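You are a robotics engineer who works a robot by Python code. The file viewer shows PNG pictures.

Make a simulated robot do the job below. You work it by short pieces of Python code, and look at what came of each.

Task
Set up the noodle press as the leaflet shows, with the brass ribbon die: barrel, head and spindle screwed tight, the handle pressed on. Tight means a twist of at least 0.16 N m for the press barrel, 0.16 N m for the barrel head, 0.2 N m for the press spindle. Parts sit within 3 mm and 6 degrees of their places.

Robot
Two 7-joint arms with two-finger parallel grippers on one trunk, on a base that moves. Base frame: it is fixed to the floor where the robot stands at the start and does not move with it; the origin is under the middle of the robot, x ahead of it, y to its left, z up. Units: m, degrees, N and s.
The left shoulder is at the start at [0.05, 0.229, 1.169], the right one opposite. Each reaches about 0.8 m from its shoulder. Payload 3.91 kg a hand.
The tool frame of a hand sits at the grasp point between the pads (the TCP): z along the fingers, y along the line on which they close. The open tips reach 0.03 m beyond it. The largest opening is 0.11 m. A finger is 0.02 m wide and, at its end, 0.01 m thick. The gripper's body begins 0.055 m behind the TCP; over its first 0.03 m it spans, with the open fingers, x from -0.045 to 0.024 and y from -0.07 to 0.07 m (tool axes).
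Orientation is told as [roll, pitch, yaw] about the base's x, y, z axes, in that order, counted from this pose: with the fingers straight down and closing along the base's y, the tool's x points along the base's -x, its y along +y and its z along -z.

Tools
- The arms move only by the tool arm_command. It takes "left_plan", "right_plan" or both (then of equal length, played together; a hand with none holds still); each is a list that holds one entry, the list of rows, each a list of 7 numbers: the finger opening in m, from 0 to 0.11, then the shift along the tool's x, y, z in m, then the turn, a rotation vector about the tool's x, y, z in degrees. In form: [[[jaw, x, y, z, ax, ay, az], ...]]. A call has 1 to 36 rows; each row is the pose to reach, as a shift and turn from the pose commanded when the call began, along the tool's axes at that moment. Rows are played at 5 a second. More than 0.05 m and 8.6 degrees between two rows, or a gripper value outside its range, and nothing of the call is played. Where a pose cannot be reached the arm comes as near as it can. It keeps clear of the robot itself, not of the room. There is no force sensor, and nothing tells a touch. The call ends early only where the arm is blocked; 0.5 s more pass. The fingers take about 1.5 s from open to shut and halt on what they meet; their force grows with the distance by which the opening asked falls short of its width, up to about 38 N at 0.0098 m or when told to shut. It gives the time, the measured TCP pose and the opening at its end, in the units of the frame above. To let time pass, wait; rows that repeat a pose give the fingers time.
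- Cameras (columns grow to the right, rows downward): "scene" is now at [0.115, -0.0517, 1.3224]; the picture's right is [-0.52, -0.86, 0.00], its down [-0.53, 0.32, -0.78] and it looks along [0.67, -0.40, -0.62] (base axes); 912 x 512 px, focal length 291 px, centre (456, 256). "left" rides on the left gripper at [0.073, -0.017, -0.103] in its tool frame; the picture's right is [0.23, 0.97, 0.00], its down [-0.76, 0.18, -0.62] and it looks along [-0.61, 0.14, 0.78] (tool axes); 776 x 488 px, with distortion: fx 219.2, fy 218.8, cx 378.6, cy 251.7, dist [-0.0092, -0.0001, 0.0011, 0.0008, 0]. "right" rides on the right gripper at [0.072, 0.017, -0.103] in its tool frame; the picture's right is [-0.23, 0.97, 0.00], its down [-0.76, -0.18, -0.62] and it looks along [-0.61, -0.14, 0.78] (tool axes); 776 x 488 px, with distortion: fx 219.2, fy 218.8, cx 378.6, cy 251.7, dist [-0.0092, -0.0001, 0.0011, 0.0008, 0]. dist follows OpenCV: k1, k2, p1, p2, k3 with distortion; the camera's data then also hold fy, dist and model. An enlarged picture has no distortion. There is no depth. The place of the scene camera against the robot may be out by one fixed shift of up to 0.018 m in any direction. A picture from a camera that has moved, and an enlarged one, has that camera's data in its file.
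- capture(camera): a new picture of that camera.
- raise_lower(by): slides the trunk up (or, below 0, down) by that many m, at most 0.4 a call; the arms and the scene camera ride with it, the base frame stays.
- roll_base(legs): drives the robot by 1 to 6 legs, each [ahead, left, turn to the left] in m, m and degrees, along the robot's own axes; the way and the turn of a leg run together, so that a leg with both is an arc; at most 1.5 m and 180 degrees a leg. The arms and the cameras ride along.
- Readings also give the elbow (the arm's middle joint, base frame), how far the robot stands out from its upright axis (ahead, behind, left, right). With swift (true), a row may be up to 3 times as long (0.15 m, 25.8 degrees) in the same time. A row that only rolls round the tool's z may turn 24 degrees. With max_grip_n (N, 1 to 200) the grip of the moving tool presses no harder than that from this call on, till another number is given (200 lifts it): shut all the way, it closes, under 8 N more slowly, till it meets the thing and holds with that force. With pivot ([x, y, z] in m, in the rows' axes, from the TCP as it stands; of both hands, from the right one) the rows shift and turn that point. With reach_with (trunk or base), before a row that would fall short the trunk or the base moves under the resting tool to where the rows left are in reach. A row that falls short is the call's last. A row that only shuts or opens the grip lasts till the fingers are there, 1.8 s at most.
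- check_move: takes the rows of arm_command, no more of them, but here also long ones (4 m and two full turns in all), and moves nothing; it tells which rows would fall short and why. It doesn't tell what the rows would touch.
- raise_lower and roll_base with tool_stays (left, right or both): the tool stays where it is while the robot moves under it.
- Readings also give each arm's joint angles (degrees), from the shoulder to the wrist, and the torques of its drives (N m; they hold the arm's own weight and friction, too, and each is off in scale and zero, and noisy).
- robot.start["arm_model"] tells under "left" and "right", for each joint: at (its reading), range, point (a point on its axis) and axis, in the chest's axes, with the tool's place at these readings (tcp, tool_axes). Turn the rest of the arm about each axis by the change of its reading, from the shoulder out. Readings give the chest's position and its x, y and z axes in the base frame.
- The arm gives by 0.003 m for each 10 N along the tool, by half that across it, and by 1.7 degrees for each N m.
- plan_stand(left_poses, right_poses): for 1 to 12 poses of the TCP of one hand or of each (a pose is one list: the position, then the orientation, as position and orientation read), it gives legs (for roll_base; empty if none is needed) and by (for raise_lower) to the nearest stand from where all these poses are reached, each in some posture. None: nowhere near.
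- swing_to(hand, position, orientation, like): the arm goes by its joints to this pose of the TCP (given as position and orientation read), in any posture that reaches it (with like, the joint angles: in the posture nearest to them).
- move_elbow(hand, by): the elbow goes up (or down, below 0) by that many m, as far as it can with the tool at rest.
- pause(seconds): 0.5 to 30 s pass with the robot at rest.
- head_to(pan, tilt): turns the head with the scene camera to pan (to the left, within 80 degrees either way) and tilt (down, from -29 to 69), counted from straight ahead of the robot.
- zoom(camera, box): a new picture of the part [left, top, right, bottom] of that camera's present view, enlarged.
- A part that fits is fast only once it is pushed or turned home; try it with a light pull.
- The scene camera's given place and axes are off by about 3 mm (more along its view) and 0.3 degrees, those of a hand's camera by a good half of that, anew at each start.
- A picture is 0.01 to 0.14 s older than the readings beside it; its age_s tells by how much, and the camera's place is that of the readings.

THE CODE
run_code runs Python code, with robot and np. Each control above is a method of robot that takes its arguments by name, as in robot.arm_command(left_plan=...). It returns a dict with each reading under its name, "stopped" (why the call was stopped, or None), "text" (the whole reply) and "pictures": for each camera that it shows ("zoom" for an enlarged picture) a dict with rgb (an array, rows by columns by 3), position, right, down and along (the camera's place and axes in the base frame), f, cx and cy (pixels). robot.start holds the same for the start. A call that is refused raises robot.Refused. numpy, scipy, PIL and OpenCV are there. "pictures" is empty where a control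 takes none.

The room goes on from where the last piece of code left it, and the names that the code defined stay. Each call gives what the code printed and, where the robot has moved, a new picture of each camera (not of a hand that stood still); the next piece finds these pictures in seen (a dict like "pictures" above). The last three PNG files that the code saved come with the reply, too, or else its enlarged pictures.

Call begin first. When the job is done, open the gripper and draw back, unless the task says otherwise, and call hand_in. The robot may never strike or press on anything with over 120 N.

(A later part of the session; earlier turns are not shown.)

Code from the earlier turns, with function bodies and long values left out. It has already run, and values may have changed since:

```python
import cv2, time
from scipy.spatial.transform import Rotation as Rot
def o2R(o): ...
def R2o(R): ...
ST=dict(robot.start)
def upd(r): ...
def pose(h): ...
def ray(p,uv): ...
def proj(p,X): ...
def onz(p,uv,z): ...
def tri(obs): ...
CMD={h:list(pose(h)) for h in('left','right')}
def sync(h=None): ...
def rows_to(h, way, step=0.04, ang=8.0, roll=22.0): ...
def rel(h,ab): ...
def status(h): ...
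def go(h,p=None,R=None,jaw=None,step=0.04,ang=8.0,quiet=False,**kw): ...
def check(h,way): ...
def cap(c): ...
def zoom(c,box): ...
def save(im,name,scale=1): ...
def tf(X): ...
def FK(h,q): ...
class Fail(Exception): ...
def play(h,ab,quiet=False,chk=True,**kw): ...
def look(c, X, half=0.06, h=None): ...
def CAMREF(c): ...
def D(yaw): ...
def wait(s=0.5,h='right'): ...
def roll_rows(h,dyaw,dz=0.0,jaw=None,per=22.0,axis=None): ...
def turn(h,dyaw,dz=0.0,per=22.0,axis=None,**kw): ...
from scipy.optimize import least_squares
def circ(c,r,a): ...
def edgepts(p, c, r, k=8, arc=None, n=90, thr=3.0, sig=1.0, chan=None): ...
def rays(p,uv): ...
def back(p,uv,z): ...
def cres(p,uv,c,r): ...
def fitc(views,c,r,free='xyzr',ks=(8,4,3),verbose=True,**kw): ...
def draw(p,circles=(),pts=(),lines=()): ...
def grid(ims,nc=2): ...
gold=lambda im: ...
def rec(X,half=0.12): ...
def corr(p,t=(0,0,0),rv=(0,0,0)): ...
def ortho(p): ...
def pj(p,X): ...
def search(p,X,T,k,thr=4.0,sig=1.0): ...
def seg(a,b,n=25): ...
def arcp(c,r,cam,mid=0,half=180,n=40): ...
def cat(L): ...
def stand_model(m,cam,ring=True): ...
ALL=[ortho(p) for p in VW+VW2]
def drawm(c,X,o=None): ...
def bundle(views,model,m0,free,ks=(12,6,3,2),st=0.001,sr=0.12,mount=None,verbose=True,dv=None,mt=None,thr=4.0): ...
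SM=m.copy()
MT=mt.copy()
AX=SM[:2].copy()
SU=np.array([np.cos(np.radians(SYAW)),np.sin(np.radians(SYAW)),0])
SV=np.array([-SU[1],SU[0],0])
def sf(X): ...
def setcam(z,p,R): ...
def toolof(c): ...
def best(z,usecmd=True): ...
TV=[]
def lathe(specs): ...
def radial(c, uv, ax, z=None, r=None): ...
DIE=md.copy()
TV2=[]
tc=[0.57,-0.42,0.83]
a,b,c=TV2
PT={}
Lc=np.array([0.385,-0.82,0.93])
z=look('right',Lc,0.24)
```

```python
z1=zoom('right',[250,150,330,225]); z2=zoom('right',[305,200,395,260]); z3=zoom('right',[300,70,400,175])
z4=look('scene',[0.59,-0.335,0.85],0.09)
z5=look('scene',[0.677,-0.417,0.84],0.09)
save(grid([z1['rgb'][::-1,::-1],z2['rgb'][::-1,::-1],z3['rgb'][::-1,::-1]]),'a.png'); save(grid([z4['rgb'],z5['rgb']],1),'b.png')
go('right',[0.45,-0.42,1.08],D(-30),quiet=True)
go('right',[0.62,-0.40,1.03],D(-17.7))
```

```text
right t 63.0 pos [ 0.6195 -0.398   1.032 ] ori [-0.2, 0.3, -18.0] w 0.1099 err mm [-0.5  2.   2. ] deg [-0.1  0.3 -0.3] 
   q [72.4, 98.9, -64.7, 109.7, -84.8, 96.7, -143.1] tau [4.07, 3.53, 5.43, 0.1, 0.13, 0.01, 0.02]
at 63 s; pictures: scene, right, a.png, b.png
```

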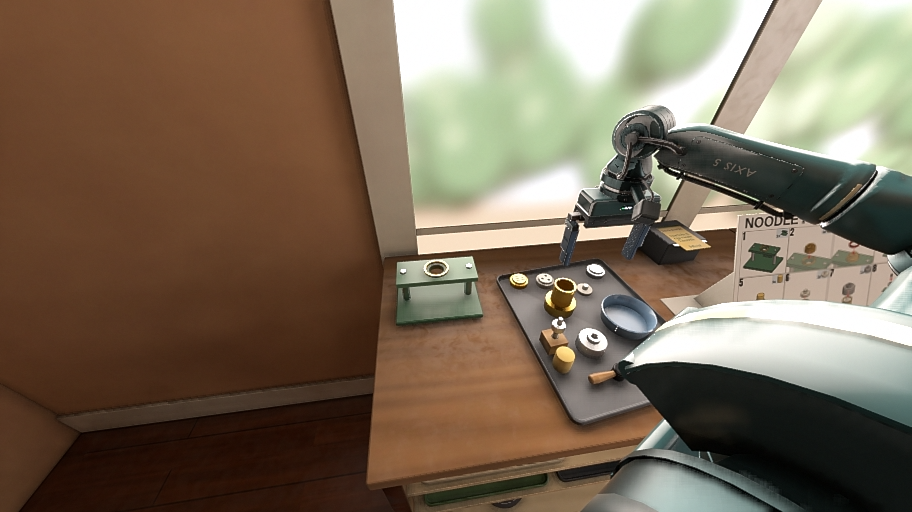

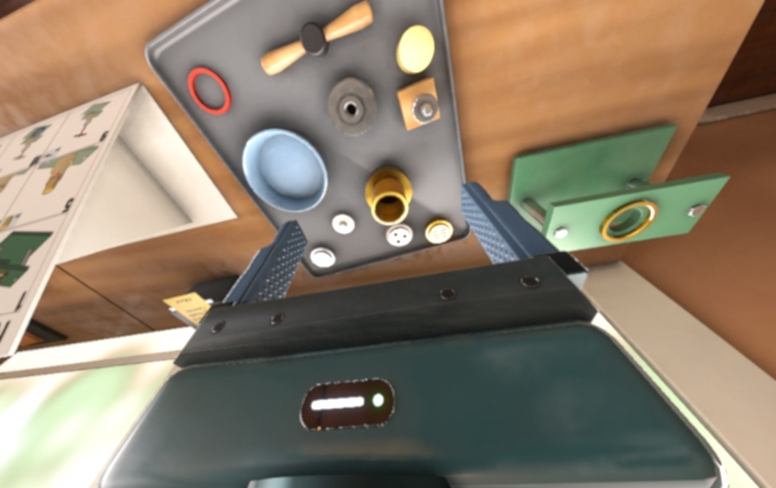

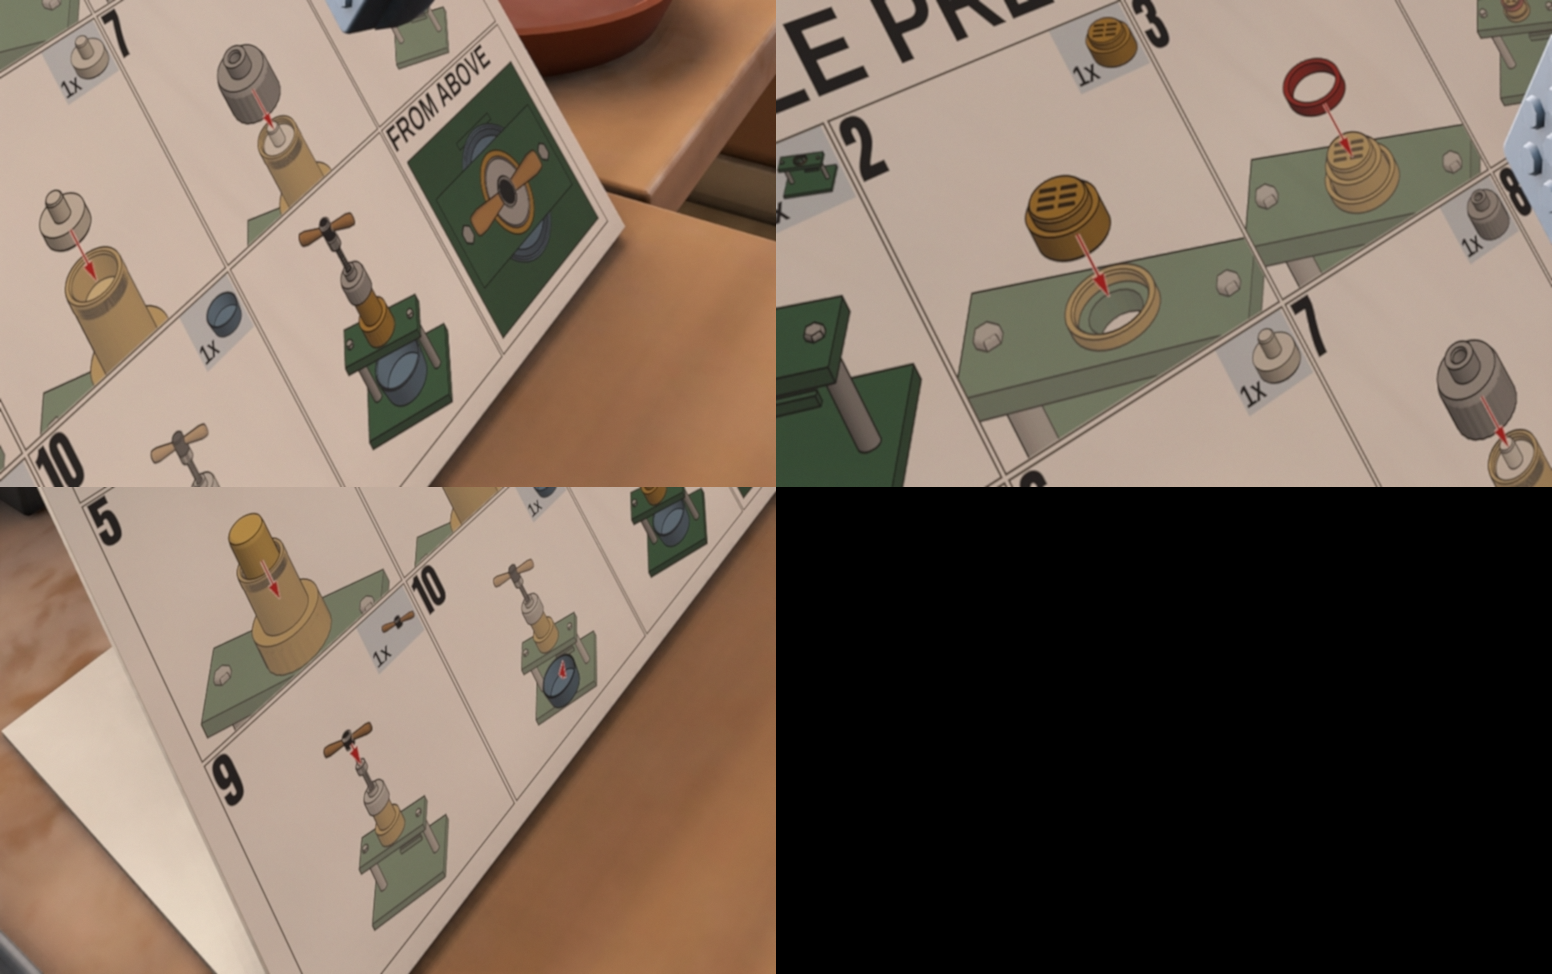

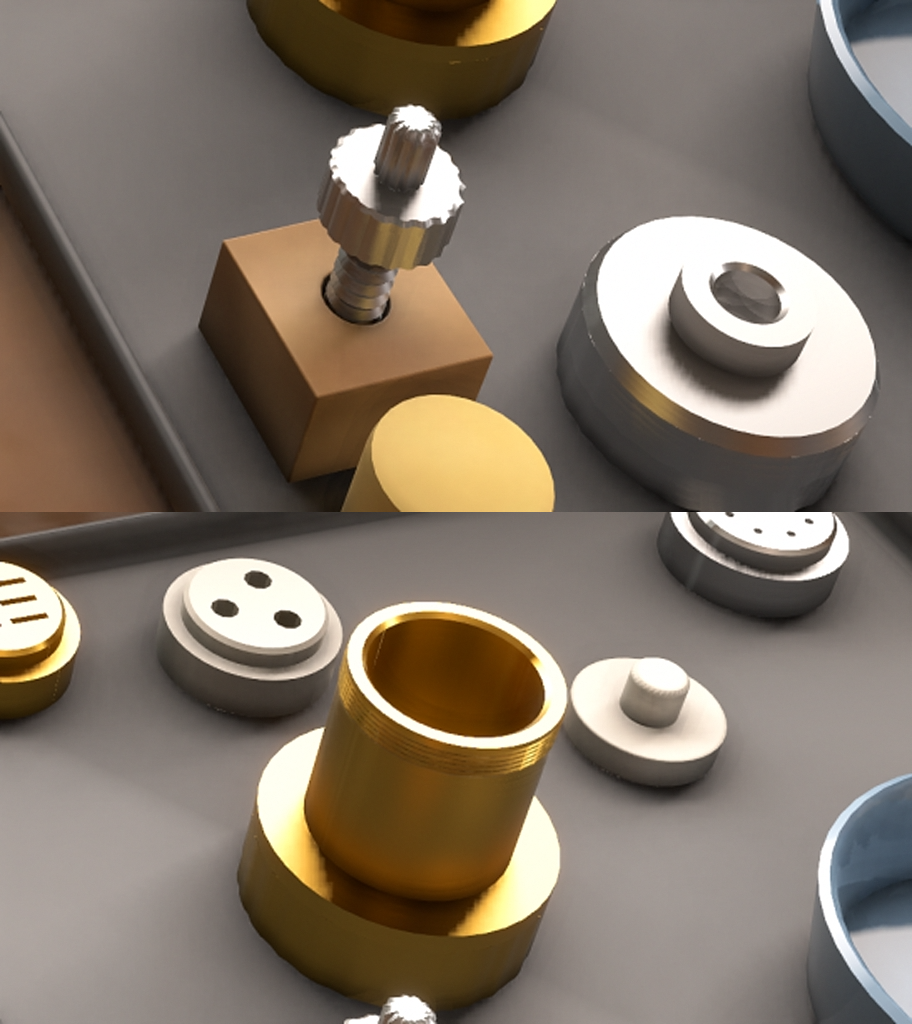

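```python
def IK(h,p,R,q0,w=0.02):
    rg=np.array(robot.start['arm_model'][h]['range']); mid=rg.mean(1); half=(rg[:,1]-rg[:,0])/2
    def f(q):
        T=FK(h,q); return np.concatenate([(T[:3,3]-p)*1000,Rot.from_matrix(T[:3,:3]@R.T).as_rotvec(degrees=True)*3,w*50*((q-mid)/half)**3])
    s=least_squares(f,np.clip(q0,rg[:,0]+1,rg[:,1]-1),bounds=(rg[:,0],rg[:,1])); return s.x,np.linalg.norm(s.fun[:6])
def side(az,pitch=0):
    a=np.radians(az);t=np.radians(pitch)
    z=np.array([np.cos(a)*np.cos(t),np.sin(a)*np.cos(t),np.sin(t)]); y=np.cross(z,[0,0,1]);y/=np.linalg.norm(y); x=np.cross(y,z)
    return np.array([x,y,z]).T
RL=side(-72); print(RL,R2o(RL))
CPL=np.array([0.073,-0.017,-0.103])
camL=np.array([*AX,0.97])-0.33*np.array([np.cos(np.radians(-78)),np.sin(np.radians(-78)),0])
pL=camL-RL@CPL; print(pL)
rng=np.random.default_rng(0)
for i in range(8):
    rg=np.array(robot.start['arm_model']['left']['range'])
    q,e=IK('left',pL,RL,rng.uniform(rg[:,0],rg[:,1])*0.7); print(np.round(q),round(e,2))
print(ST['left_joint angles'])
```

```text
solution.py:74: UserWarning: Gimbal lock detected. Setting third angle to zero since it is not possible to uniquely determine all angles.
[[ 0.     -0.9511  0.309 ]
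 [ 0.     -0.309  -0.9511]
 [ 1.      0.      0.    ]] [-108.   90.    0.]
[0.7778 0.0502 0.897 ]
[ 40.  14. -54.  65. -45.  42. -99.] 0.0
[ 40.  14. -54.  65. -45.  42. -99.] 0.0
[ 40.  14. -54.  65. -45.  42. -99.] 0.0
[  81.   16. -130.   81.   90.   41.  172.] 43.87
[ 40.  14. -54.  65. -45.  42. -99.] 0.0
[ 40.  14. -54.  65. -45.  42. -99.] 0.0
[ 40.  14. -54.  65. -45.  42. -99.] 0.0
[  74.   16. -118.   65. -131.  -43.   31.] 0.0
[101.5, 47.5, -80.0, 103.7, -71.8, 114.7, -172.6]
at 63 s; pictures: none, as the robot has not moved
```

```python
import warnings; warnings.filterwarnings('ignore')
def swing(h,p,R,like=None):
    kw={} if like is None else {'like':[float(x) for x in like]}
    r=upd(robot.swing_to(hand=h,position=[float(x) for x in p],orientation=[float(x) for x in R2o(R)],**kw))
    if r['stopped']: print(r['text'])
    CMD[h]=[np.array(p,float),R.copy()]; status(h); return r
p1=np.array([0.70,0.20,1.0])
q,e=IK('left',p1,RL,[40,14,-54,65,-45,42,-99]);print(q,e)
swing('left',p1,RL,q)
go('left',[0.775,0.06,0.91],RL)
z=look('left',[*AX,0.89],0.14);save(z,'a.png')
```

```text
[ 29.3488  41.1838 -36.0403  98.7515 -48.947   46.9872 -77.5099] 0.00019167028829230592
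left t 65.7 pos [0.7003 0.2004 0.9994] ori [151.9, 89.7, -100.2] w 0.1099 err mm [ 0.3  0.4 -0.6] deg [-0.3  0.1 -0.1] 
   q [34.8, 45.8, -45.7, 98.6, -38.4, 42.4, -84.7] tau [8.58, 3.66, 4.0, 3.4, 0.81, -0.04, -0.1]
left t 67.1 pos [0.7743 0.0588 0.9093] ori [-159.4, 89.7, -51.5] w 0.1099 err mm [-0.7 -1.2 -0.7] deg [-0.2 -0.2 -0.1] 
   q [39.8, 15.6, -52.6, 68.4, -46.0, 41.7, -96.0] tau [10.8, -0.76, 2.68, 4.73, 0.7, 0.01, 0.07]
at 67 s; pictures: scene, left, a.png
```

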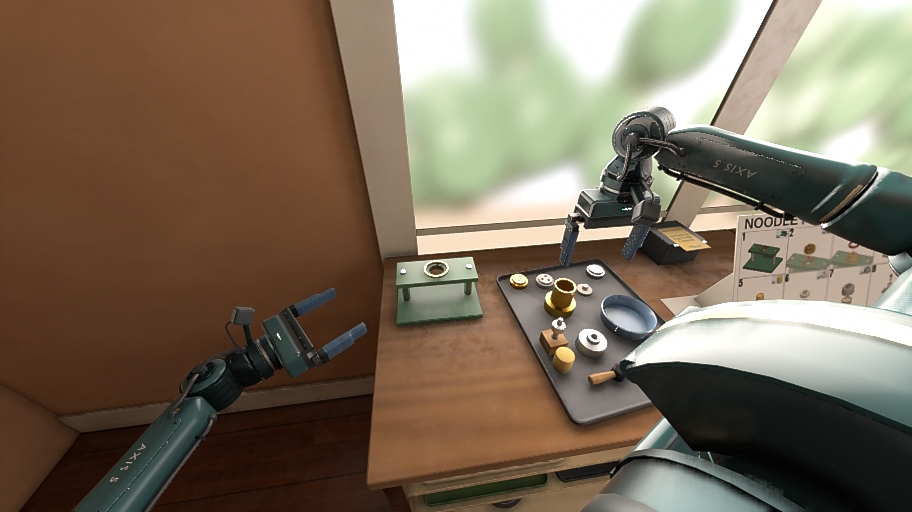

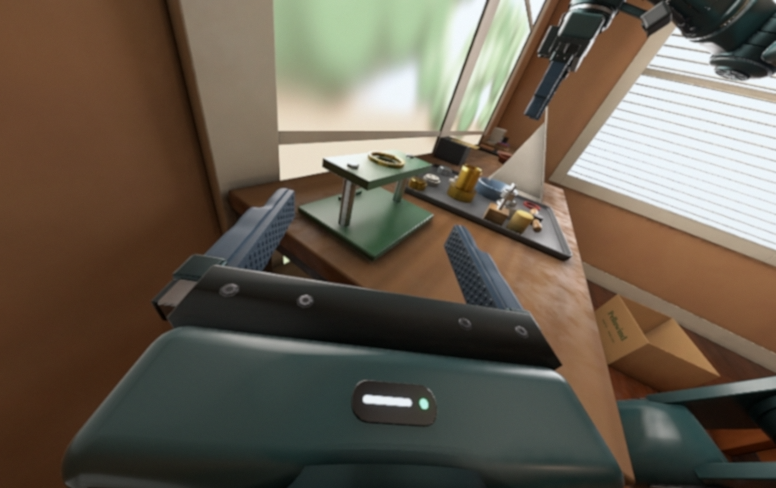

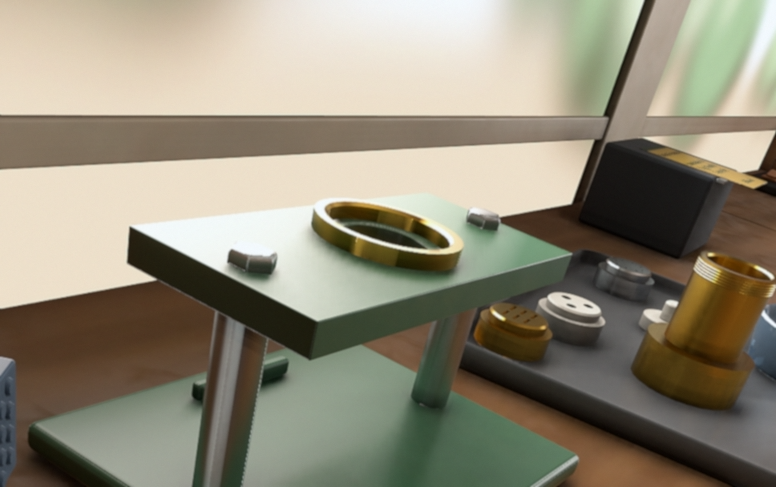

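```python
def SP(u,v,z): return np.array([*AX,0])+u*SU+v*SV+[0,0,z]
def stand_side(m,cam,ring=False):
    X,T=stand_model(m[:8],cam,ring)
    cx,cy,zt,yaw,a,b=m[:6]; th=np.radians(yaw*1000); t=m[8]
    u=np.array([np.cos(th),np.sin(th),0]);v=np.array([-np.sin(th),np.cos(th),0]);c=np.array([cx,cy,zt-t])
    L=[(X,T)]
    cu,cv=(cam-c)@u,(cam-c)@v
    su,sv=np.sign(cu),np.sign(cv)
    if abs(cu)>b+0.02: L.append(seg(c+su*b*u-a*v,c+su*b*u+a*v))
    if abs(cv)>a+0.02: L.append(seg(c-b*u+sv*a*v,c+b*u+sv*a*v,14))
    return cat(L)
zl=ortho(z)
m9=np.append(SM,0.012)
mm,dvl,_,lc,_=bundle([zl],lambda m,c:stand_side(m,c,True),m9,[8],ks=(10,6,3,2),st=0.002,sr=0.2)
print(dvl[0,:3]*1000,np.degrees(dvl[0,3:]))
SM9=mm.copy(); DVL=dvl.copy()
def plane_view(c,ax,z0,z1,hw=0.04,res=0.0002,ticks=True):
    d=np.array([ax[0]-c['position'][0],ax[1]-c['position'][1],0]);d/=np.linalg.norm(d); rt=np.cross(d,[0,0,1])
    s=np.arange(-hw,hw,res);zz=np.arange(z1,z0,-res)
    S_,Z_=np.meshgrid(s,zz); X=np.array([ax[0],ax[1],0])+S_.reshape(-1,1)*rt+Z_.reshape(-1,1)*np.array([0,0,1.])
    uv=pj(c,X).astype(np.float32).reshape(*S_.shape,2)
    im=cv2.remap(np.ascontiguousarray(c['rgb']),uv[...,0],uv[...,1],cv2.INTER_CUBIC)
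    if ticks:
        for zmm in range(int(np.ceil(z0*1000)),int(z1*1000)+1):
            y=int(round((z1-zmm/1000)/res)); L=16 if zmm%10==0 else (9 if zmm%5==0 else 4)
            cv2.line(im,(0,y),(L,y),(255,0,255),1);cv2.line(im,(im.shape[1]-L,y),(im.shape[1],y),(255,0,255),1)
            if zmm%10==0: cv2.putText(im,str(zmm),(18,y+4),0,0.4,(255,0,255),1,cv2.LINE_AA)
        for smm in range(-int(hw*1000),int(hw*1000)+1):
            x=int(round((smm/1000+hw)/res)); L=16 if smm%10==0 else (9 if smm%5==0 else 4)
            cv2.line(im,(x,0),(x,L),(255,0,255),1)
            if smm%10==0: cv2.putText(im,str(smm),(x-8,28),0,0.4,(255,0,255),1,cv2.LINE_AA)
    return im
def lcorr(z): return corr(ortho(z),DVL[0,:3],DVL[0,3:])
LV={}
for n,X in dict(die=DIE[:3],barrel=PT['barreltop']-[0,0,.035],spindle=PT['spintop']-[0,0,.04]).items():
    LV[n]=lcorr(look('left',X,0.12))
save(grid([plane_view(LV['die'],DIE,0.79,0.90,0.045),plane_view(LV['barrel'],PT['barreltop'],0.79,0.90,0.045),plane_view(LV['spindle'],PT['spintop'],0.79,0.90,0.045)],3),'a.png')
save(drawm(lc[0],stand_side(mm,lc[0]['position'],True)[0]),'b.png')
```

```text
m [ 830.73 -169.41  898.18  -18.36   89.61   37.77  904.09   27.94    8.93] n [50] mad px 0.12 
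[-1.3325  1.2391 -2.8828] [-0.2832  0.0582  0.0722]
at 67 s; pictures: a.png, b.png
```

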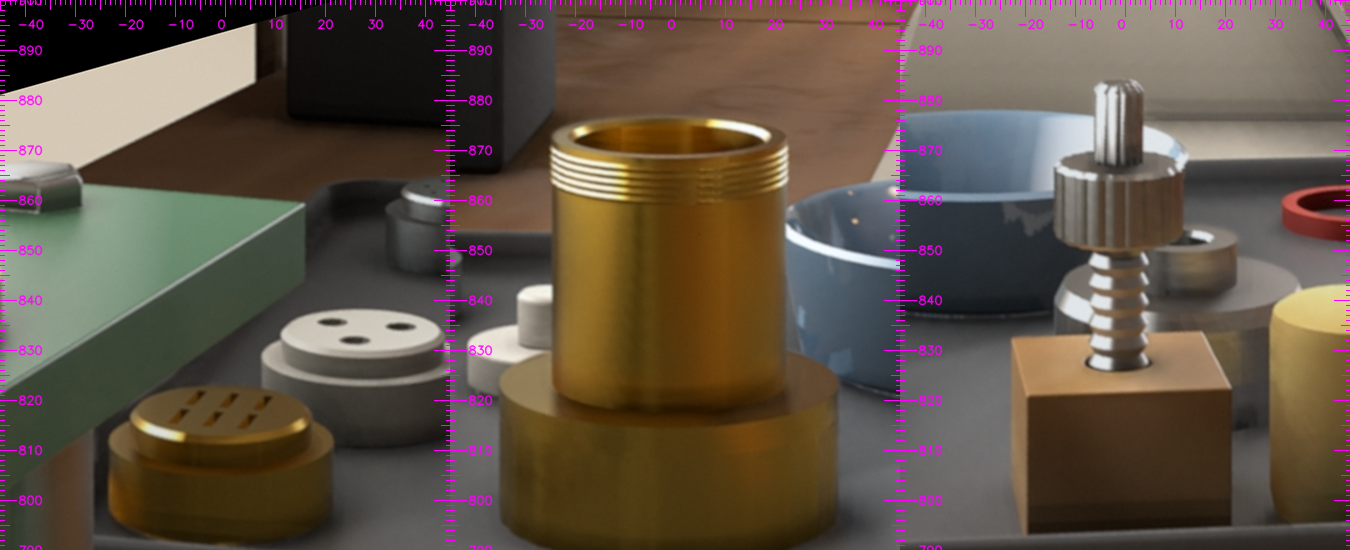

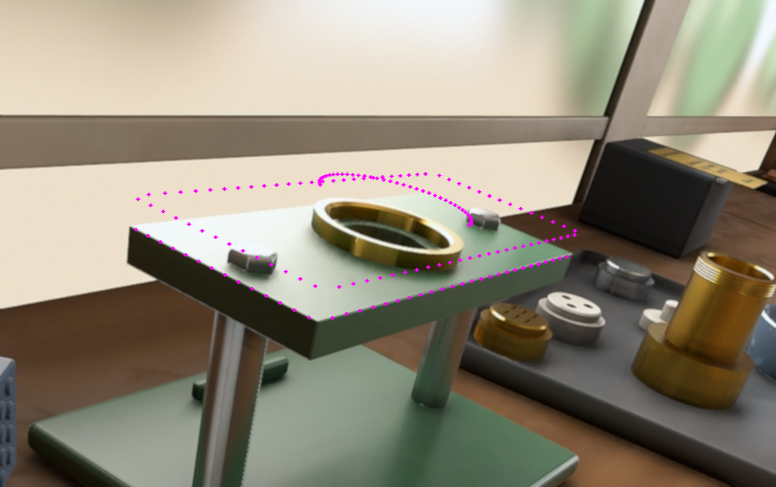

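```python
def corners(m):
    cx,cy,zt,yaw,a,b=m[:6]; th=np.radians(yaw*1000)
    u=np.array([np.cos(th),np.sin(th),0]);v=np.array([-np.sin(th),np.cos(th),0]);c=np.array([cx,cy,zt])
    return np.array([c+b*u+a*v,c-b*u+a*v,c-b*u-a*v,c+b*u-a*v])
def pnp(z,X,uv,sr=0.2):
    def f(d): return np.concatenate([(pj(corr(z,d[:3]/1000,d[3:]/1000),X)-np.array(uv)).ravel(),d[3:]/1000/np.radians(sr),d[:3]/20])
    s=least_squares(f,np.zeros(6)); return s.x/1000,s.fun[:-6]
d,r=pnp(zl,corners(SM),[(129,227),(316,322),(571,254),(420,192)]);print(d[:3]*1000,np.degrees(d[3:]),r)
zr=ortho(rec([*AX,0.87],0.15)); zs=ortho(look('scene',[*AX,0.87],0.17))
save(grid([drawm(zr,stand_side(m9,zr['position'],True)[0]),drawm(zs,stand_side(m9,zs['position'],True)[0])],1),'a.png')
```

```text
[-0.3371  3.455   7.7163] [-0.1251  0.0301 -0.3521] [-0.9619  0.1087 -0.0148  0.1182 -2.4604 -1.009   4.0676  0.7234]
at 67 s; pictures: a.png
```

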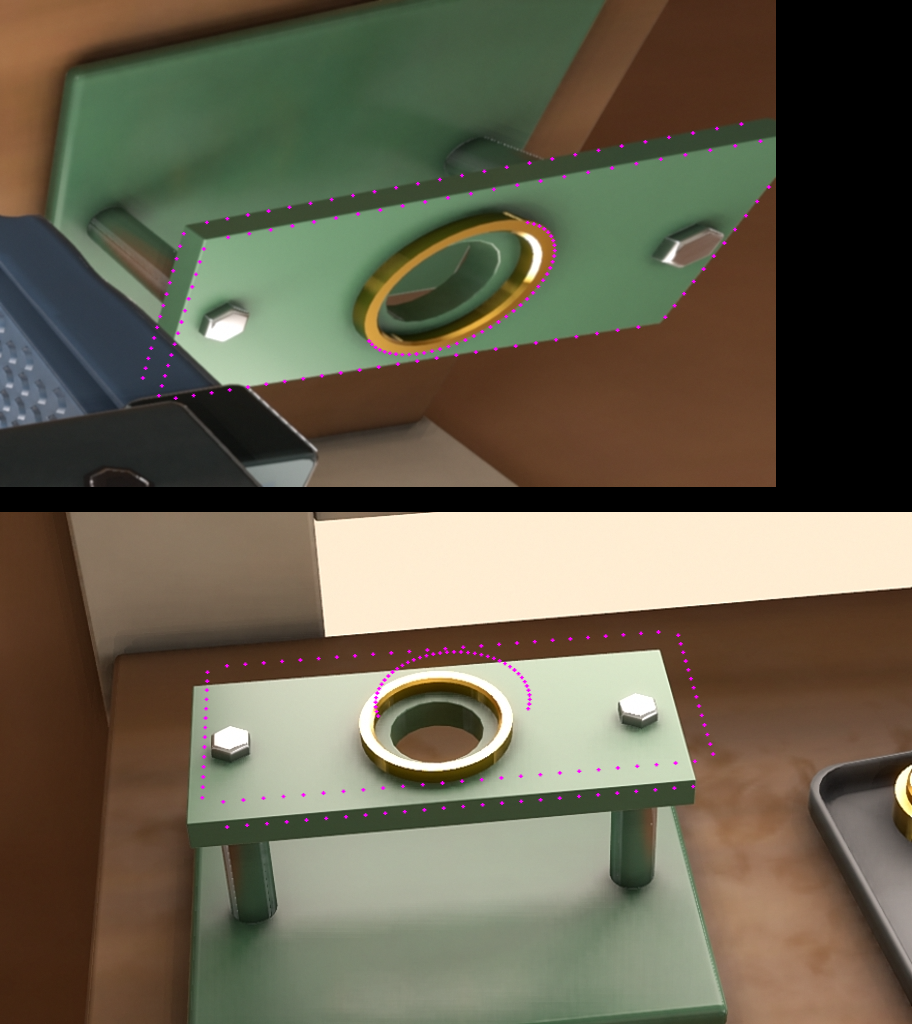

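```python
m9=np.append(SM,0.012)
m,dv,mt,cs,obs=bundle(ALL+[zr],lambda m,c:stand_side(m,c,True),m9,range(9),ks=(5,3,2,2),mount=True,mt=MT,st=0.0007)
print(dv[-1,:3]*1000)
SM9=m.copy()
def reg(z,d0,ring=False,ks=(6,3,2),verbose=True,st=0.002,sr=0.12):
    c0=corr(ortho(z),d0[:3],d0[3:])
    _,d,_,c,o=bundle([c0],lambda m,c:stand_side(m,c,ring),SM9,[],ks=ks,st=st,sr=sr,verbose=False)
    X=stand_side(SM9,c0['position'],ring)[0]; e,nn,ok=o[0]; r=((pj(c[0],X)-e)*nn).sum(1)[ok]
    if verbose: print('reg shift',np.round(d[0,:3]*1000,2),np.round(np.degrees(d[0,3:]),2),'inl',int((abs(r)<1).sum()),'/',len(X))
    return c[0],d0+d[0]
cl,DL=reg(zl,d,True,st=0.004,sr=0.2); print(DL[:3]*1000,np.degrees(DL[3:]))
ds,r=pnp(zs,corners(SM9),[(194,686-512),(188,823-512),(695,780-512),(660,650-512)],0.3);print(ds[:3]*1000,np.degrees(ds[3:]),r)
csn,DS=reg(zs,ds,True,st=0.004,sr=0.3); print(DS[:3]*1000,np.degrees(DS[3:]))
save(grid([drawm(c,stand_side(SM9,c['position'],True)[0]) for c in (cl,csn)],1),'a.png')
go('right',[0.78,-0.25,1.0],D(-18.4),quiet=True)
go('right',[*AX,0.96],D(-18.4),jaw=0.06); go('right',jaw=0.06)
c,_=reg(look('left',[*AX,0.92],0.14),DL,True)
save(grid([plane_view(c,AX,0.88,0.97,0.06),c['rgb']]),'b.png')
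```

```text
m [ 830.73 -169.36  897.76  -18.46   89.88   37.9   903.7    28.02   11.74] n [116, 85, 131, 88, 98, 119, 118, 117, 111, 119, 118, 123, 115, 135] mad px 0.12 mount [0.76 0.52 0.3 ] [ 0.09 -0.02  0.06]
[ 0.2297 -0.1725 -0.3759]
reg shift [-0.07 -0.42 -0.54] [0.05 0.16 0.21] inl 109 / 157
[-0.4113  3.0376  7.1728] [-0.0747  0.1853 -0.1416]
[-3.9908 -4.2459 11.284 ] [-0.044   0.0582 -0.0221] [ 0.5332  0.0916 -0.51   -0.0051  0.3706 -0.1308 -0.3736  0.0469]
reg shift [ 2.46 -0.7   1.02] [ 0.11  0.19 -0.08] inl 141 / 143
[-1.5353 -4.9479 12.3035] [ 0.0682  0.2531 -0.1012]
right t 69.8 pos [ 0.8302 -0.1702  0.9609] ori [-0.4, 0.0, -18.4] w 0.0593 err mm [-0.5 -0.8  0.9] deg [-0.4  0.1  0. ] 
   q [78.3, 42.3, -72.6, 73.5, -101.2, 96.7, -125.1] tau [14.31, 1.35, 5.25, 1.7, -0.05, -0.09, 0.09]
right t 70.1 pos [ 0.8304 -0.1697  0.9608] ori [-0.3, 0.0, -18.4] w 0.0593 err mm [-0.3 -0.3  0.8] deg [-0.3  0.1 -0. ] 
   q [78.2, 42.4, -72.6, 73.6, -101.2, 96.6, -125.0] tau [14.4, 1.83, 5.41, 1.68, 0.03, -0.02, 0.04]
reg shift [-0.22  0.08  0.09] [0.03 0.03 0.05] inl 108 / 157
at 70 s; pictures: scene, right, left, a.png, b.png
```

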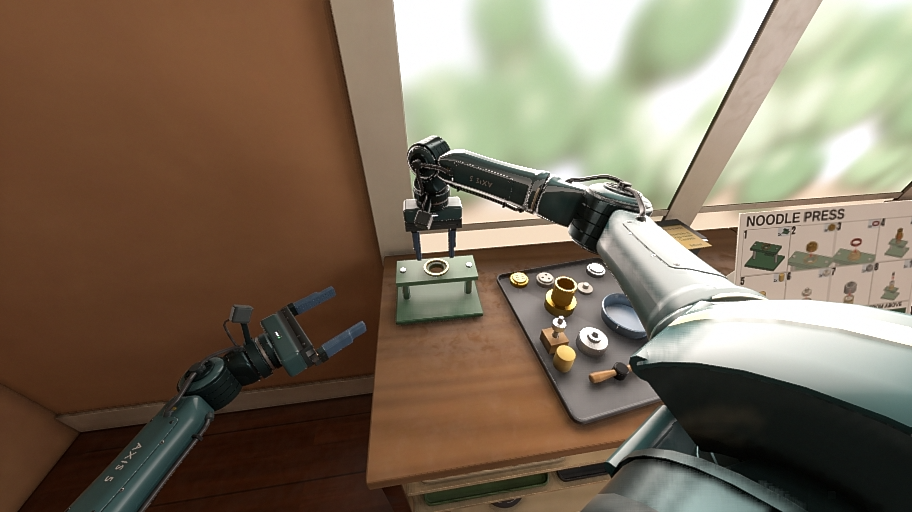

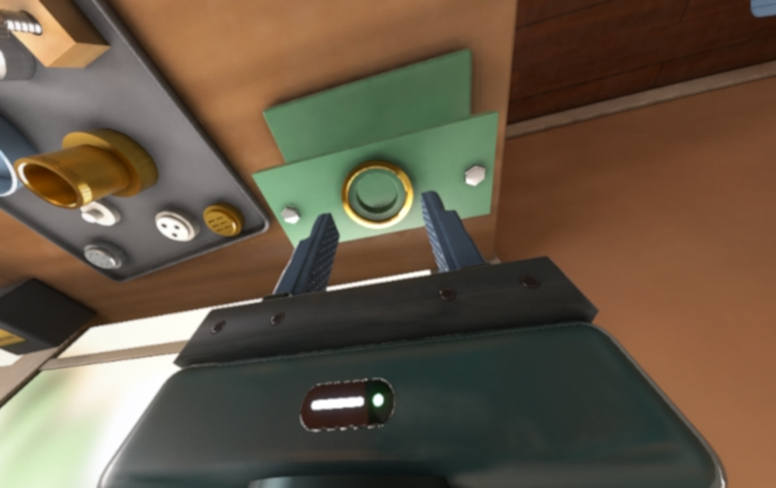

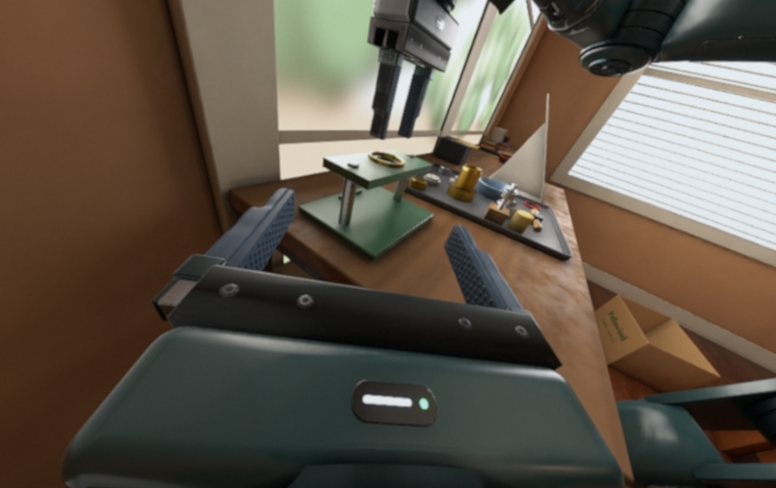

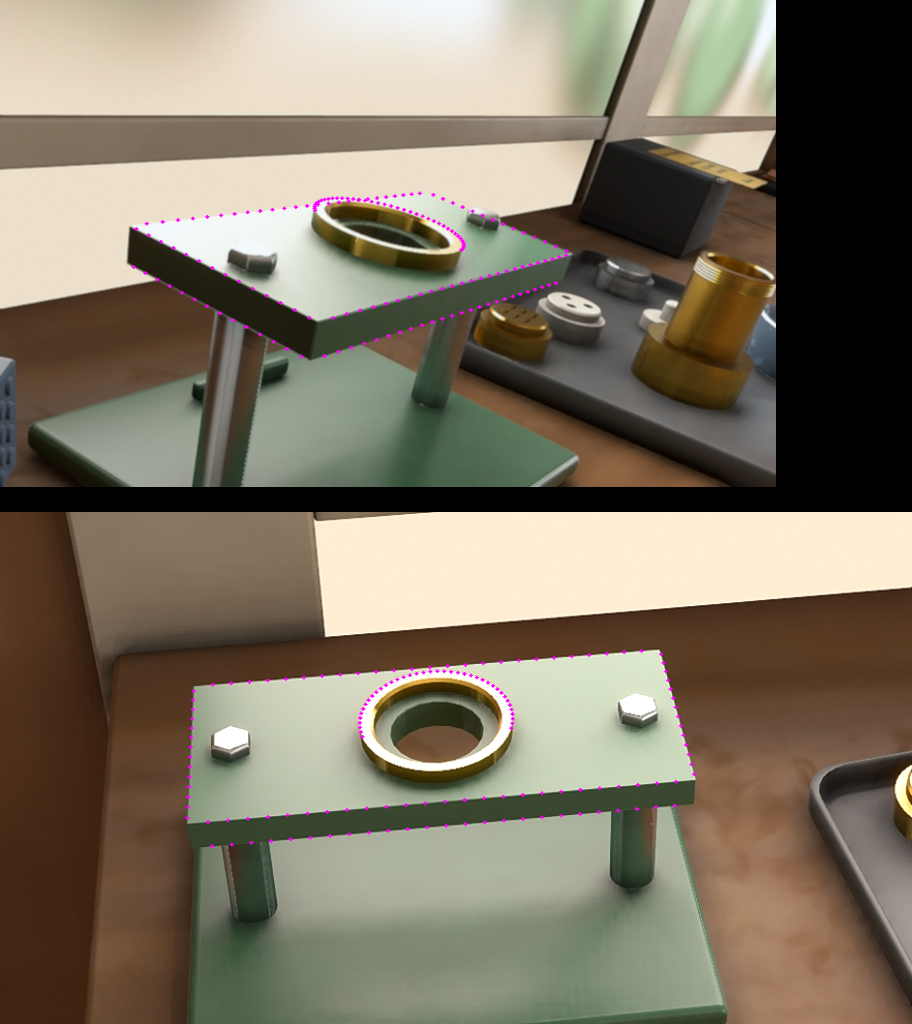

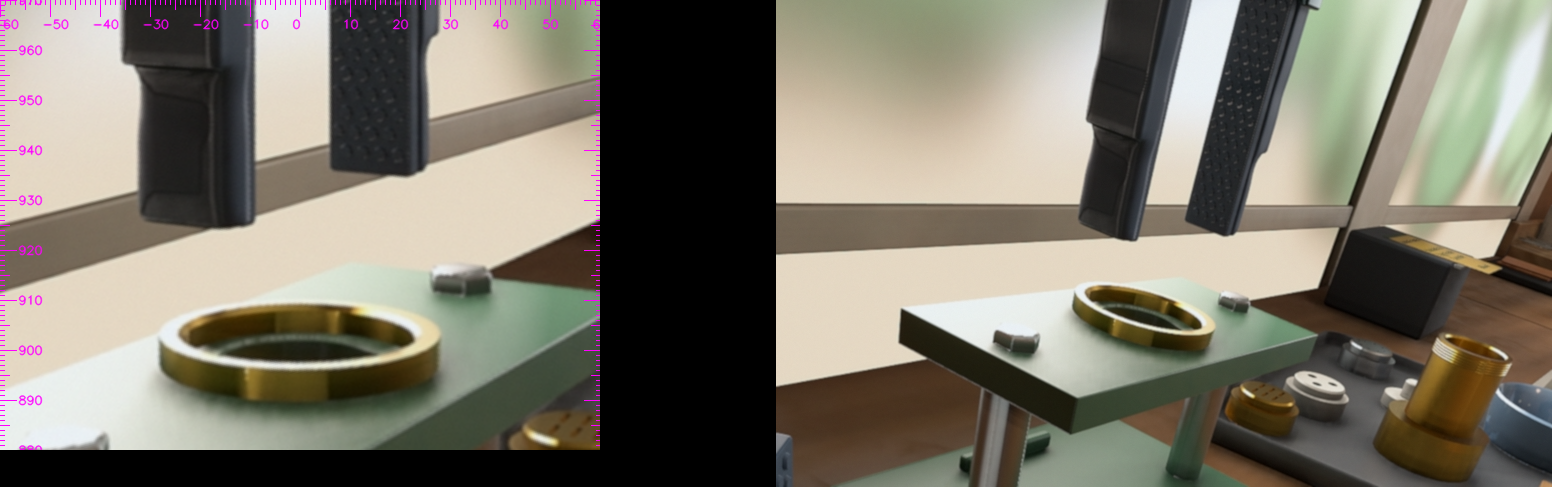

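```python
MT=mt.copy(); SM=SM9[:8].copy(); AX=SM[:2].copy(); ZP=SM[2]; SYAW=SM[3]*1000
SU=np.array([np.cos(np.radians(SYAW)),np.sin(np.radians(SYAW)),0]);SV=np.array([-SU[1],SU[0],0])
A=[]
for p,c in zip(ALL+[zr],cs):
    pt,R=p['tcp']; A.append(np.concatenate([R.T@(c['position']-pt),R.T@c['right'],R.T@c['down'],R.T@c['along']]))
A=np.array(A);CP=A.mean(0)[:3]; u_,_,v_=np.linalg.svd(A.mean(0)[3:].reshape(3,3).T); CR=u_@v_; print(CP)
def lcorr(z): return corr(ortho(z),DL[:3],DL[3:])
L={}
for n,X in dict(die=DIE[:3],barrel=PT['barreltop']-[0,0,.035],spindle=PT['spintop']-[0,0,.04],dough=PT['doughtop']-[0,0,.02],hub=PT['hubtop']).items():
    L[n]=lcorr(look('left',X,0.12))
save(grid([plane_view(L['die'],DIE,0.795,0.90,0.045),plane_view(L['barrel'],PT['barreltop'],0.795,0.90,0.045),plane_view(L['spindle'],PT['spintop'],0.795,0.90,0.045),plane_view(L['dough'],PT['doughtop'],0.795,0.90,0.045),plane_view(L['hub'],PT['hubtop'],0.795,0.90,0.045),plane_view(L['spindle'],PT['headtop'],0.795,0.90,0.045)],3),'a.png')
```

```text
[ 0.0716  0.0178 -0.1047]
at 70 s; pictures: a.png
```

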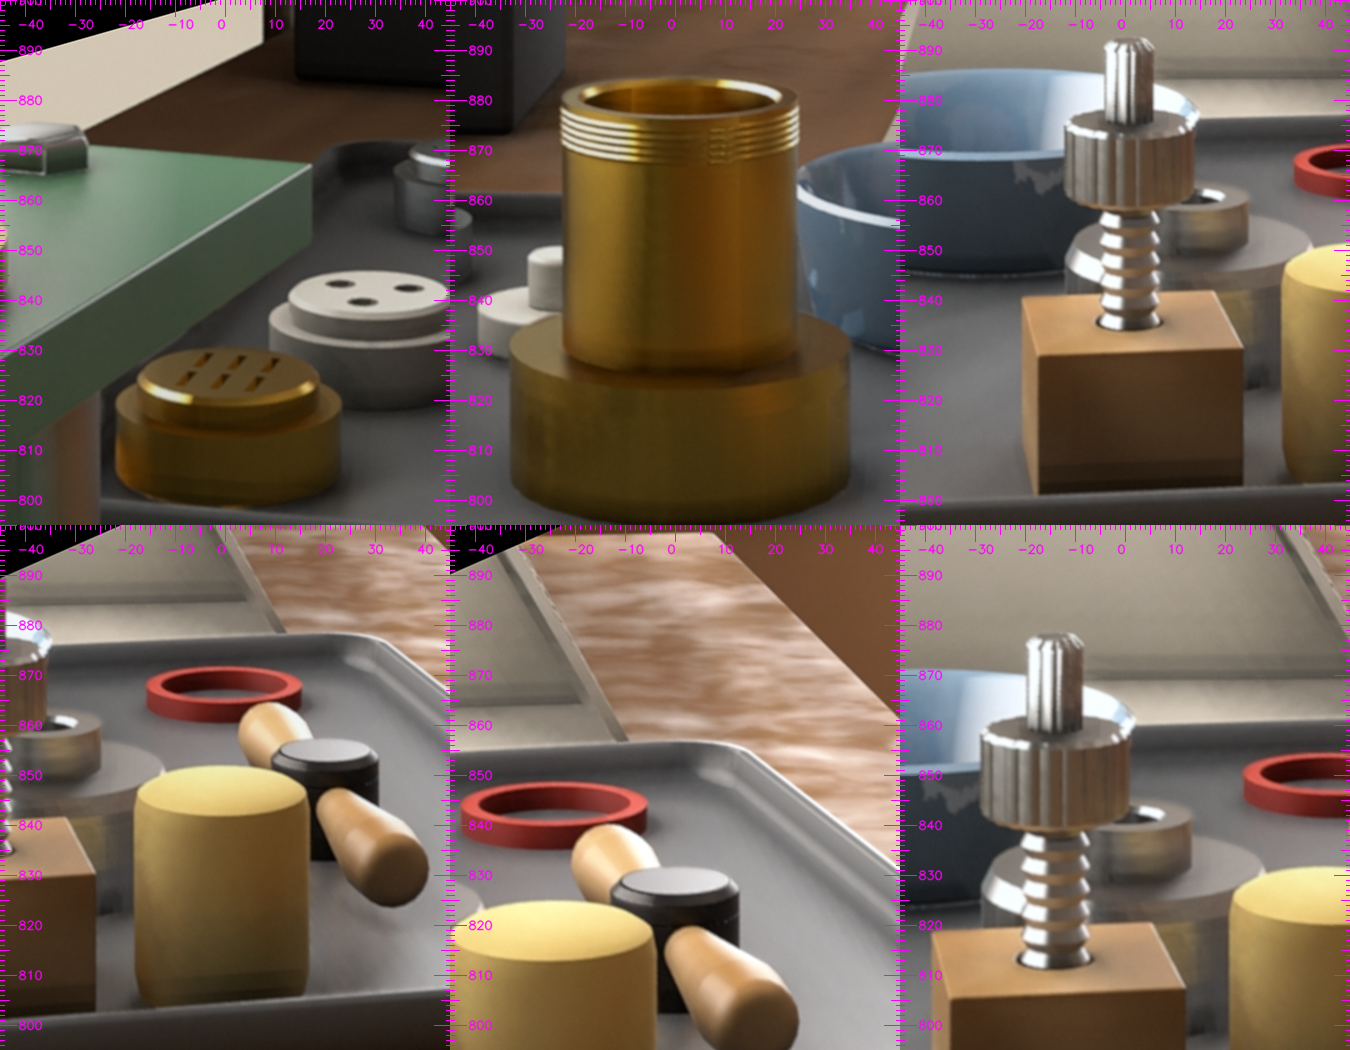

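```python
go('right',[*AX,0.99],quiet=True)
go('right',[DIE[0],DIE[1],0.97],D(-12.7),jaw=0.056,quiet=True)
go('right',[DIE[0],DIE[1],0.872],step=0.025)
def shot(X,half=0.06,usecmd=True): return best(rec(X,half),usecmd)
def fit1(c,model,m0,free,ks=(10,5,3,2),**kw):
    m,_,_,_,o=bundle([c],model,m0,free,ks=ks,st=1e-6,sr=1e-4,**kw); return m
c=shot(DIE[:3],0.055)
mod=lathe([(0,140)])
m=fit1(c,mod,[DIE[0],DIE[1],0.819,0.0225],[0,1,2],ks=(14,8,4,2))
l=lcorr(look('left',DIE[:3]+[0,0,.02],0.12))
print('tool',toolof(c)[0])
save(grid([drawm(c,mod(m,c['position'])[0]),plane_view(l,DIE,0.795,0.885,0.06)]),'a.png')
```

```text
right t 73.5 pos [ 0.7862 -0.3806  0.8726] ori [0.0, 0.0, -12.6] w 0.0565 err mm [-0.1 -1.8  0.6] deg [-0.  -0.   0.1] 
   q [65.2, 64.8, -72.1, 70.0, -98.1, 82.0, -155.9] tau [10.62, 3.81, 4.84, 0.92, -0.08, -0.07, 0.11]
m [ 786.39 -378.83  820.2    22.5 ] n [34] mad px 0.13 
tool [ 0.7858 -0.3797  0.8726]
at 74 s; pictures: scene, right, a.png
```

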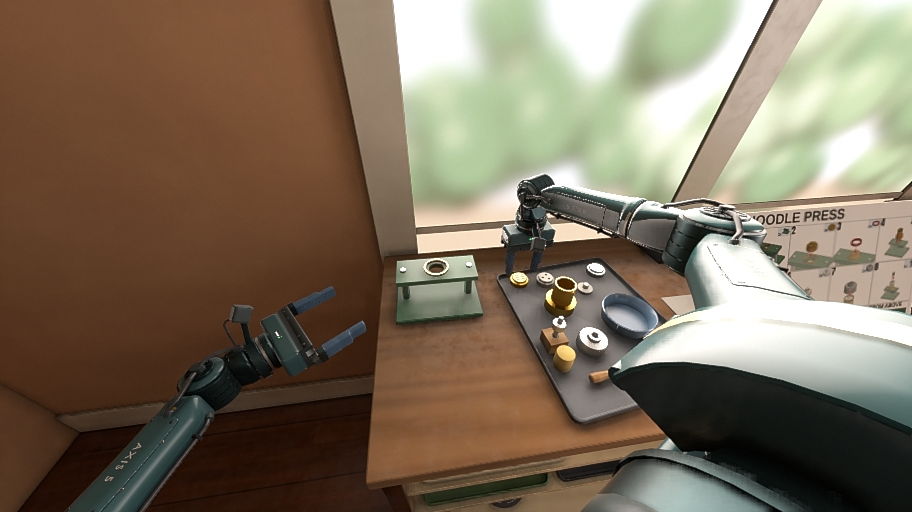

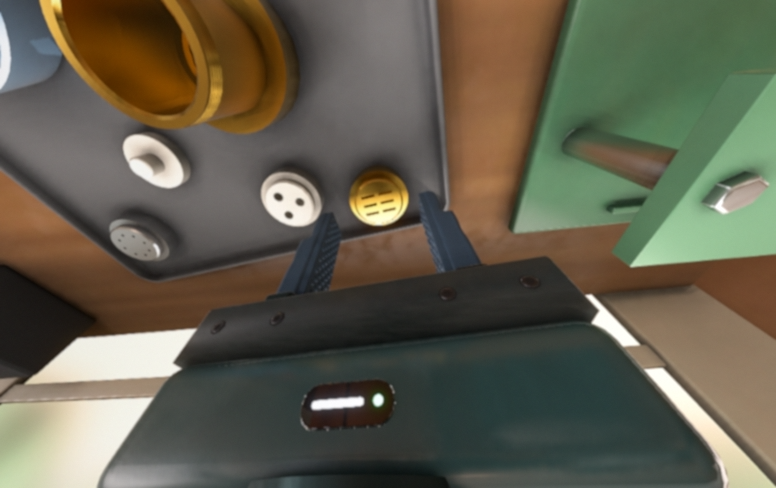

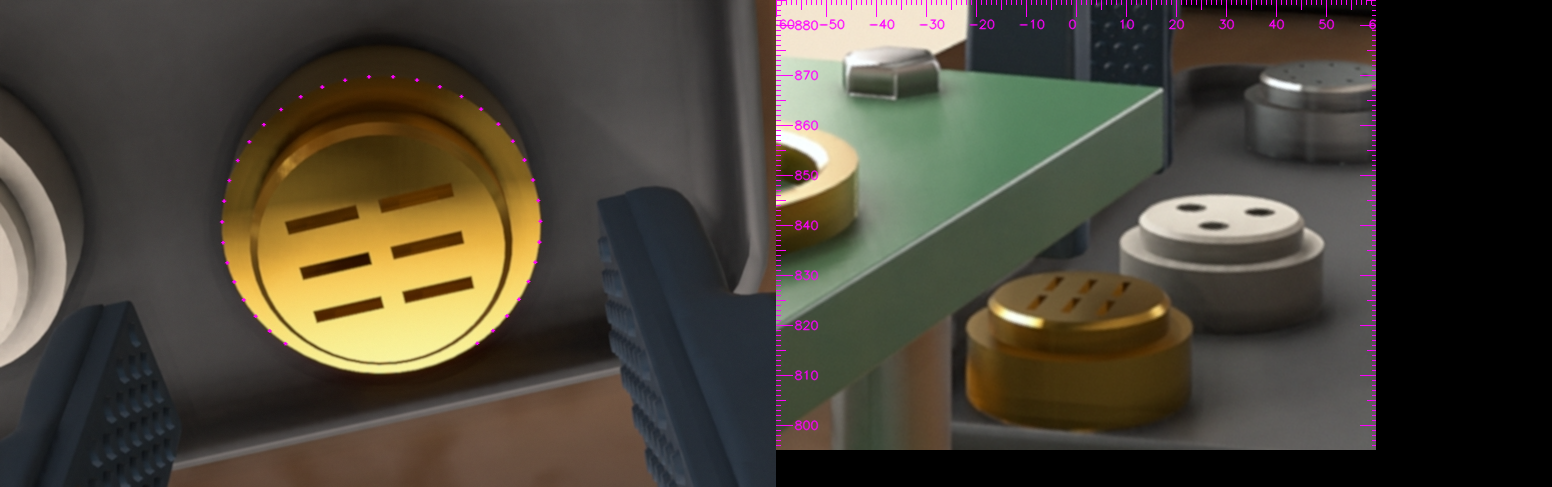

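```python
go('right',[0.7864,-0.3785,0.8415],step=0.01)
l=lcorr(look('left',DIE[:3]+[0,0,.02],0.12)); a=plane_view(l,DIE,0.795,0.885,0.06)
go('right',jaw=0.0,max_grip_n=15); wait(0.5)
c=shot(DIE[:3],0.055); l=lcorr(look('left',DIE[:3]+[0,0,.02],0.12))
save(grid([a,plane_view(l,DIE,0.795,0.885,0.06),c['rgb']]),'a.png')
```

```text
right t 74.7 pos [ 0.7856 -0.3805  0.8416] ori [0.0, 0.1, -12.5] w 0.0565 err mm [-0.8 -2.   0.1] deg [0.  0.1 0.2] 
   q [62.4, 63.1, -72.8, 67.6, -98.4, 78.2, -156.7] tau [11.03, 4.6, 4.79, 1.04, -0.03, -0.01, 0.07]
right t 75.9 pos [ 0.7856 -0.3803  0.8416] ori [0.0, 0.1, -12.5] w 0.0447 err mm [-0.8 -1.8  0.1] deg [0.  0.1 0.2] 
   q [62.4, 63.1, -72.8, 67.6, -98.4, 78.2, -156.6] tau [10.99, 4.94, 4.97, 1.18, 0.01, 0.04, 0.05]
right t 76.4 pos [ 0.7856 -0.3803  0.8416] ori [0.0, 0.1, -12.5] w 0.0447 err mm [-0.8 -1.8  0.1] deg [0.  0.1 0.2] 
   q [62.4, 63.1, -72.8, 67.6, -98.4, 78.2, -156.6] tau [11.2, 4.84, 4.87, 1.01, -0.01, 0.02, 0.06]
at 76 s; pictures: scene, right, a.png
```

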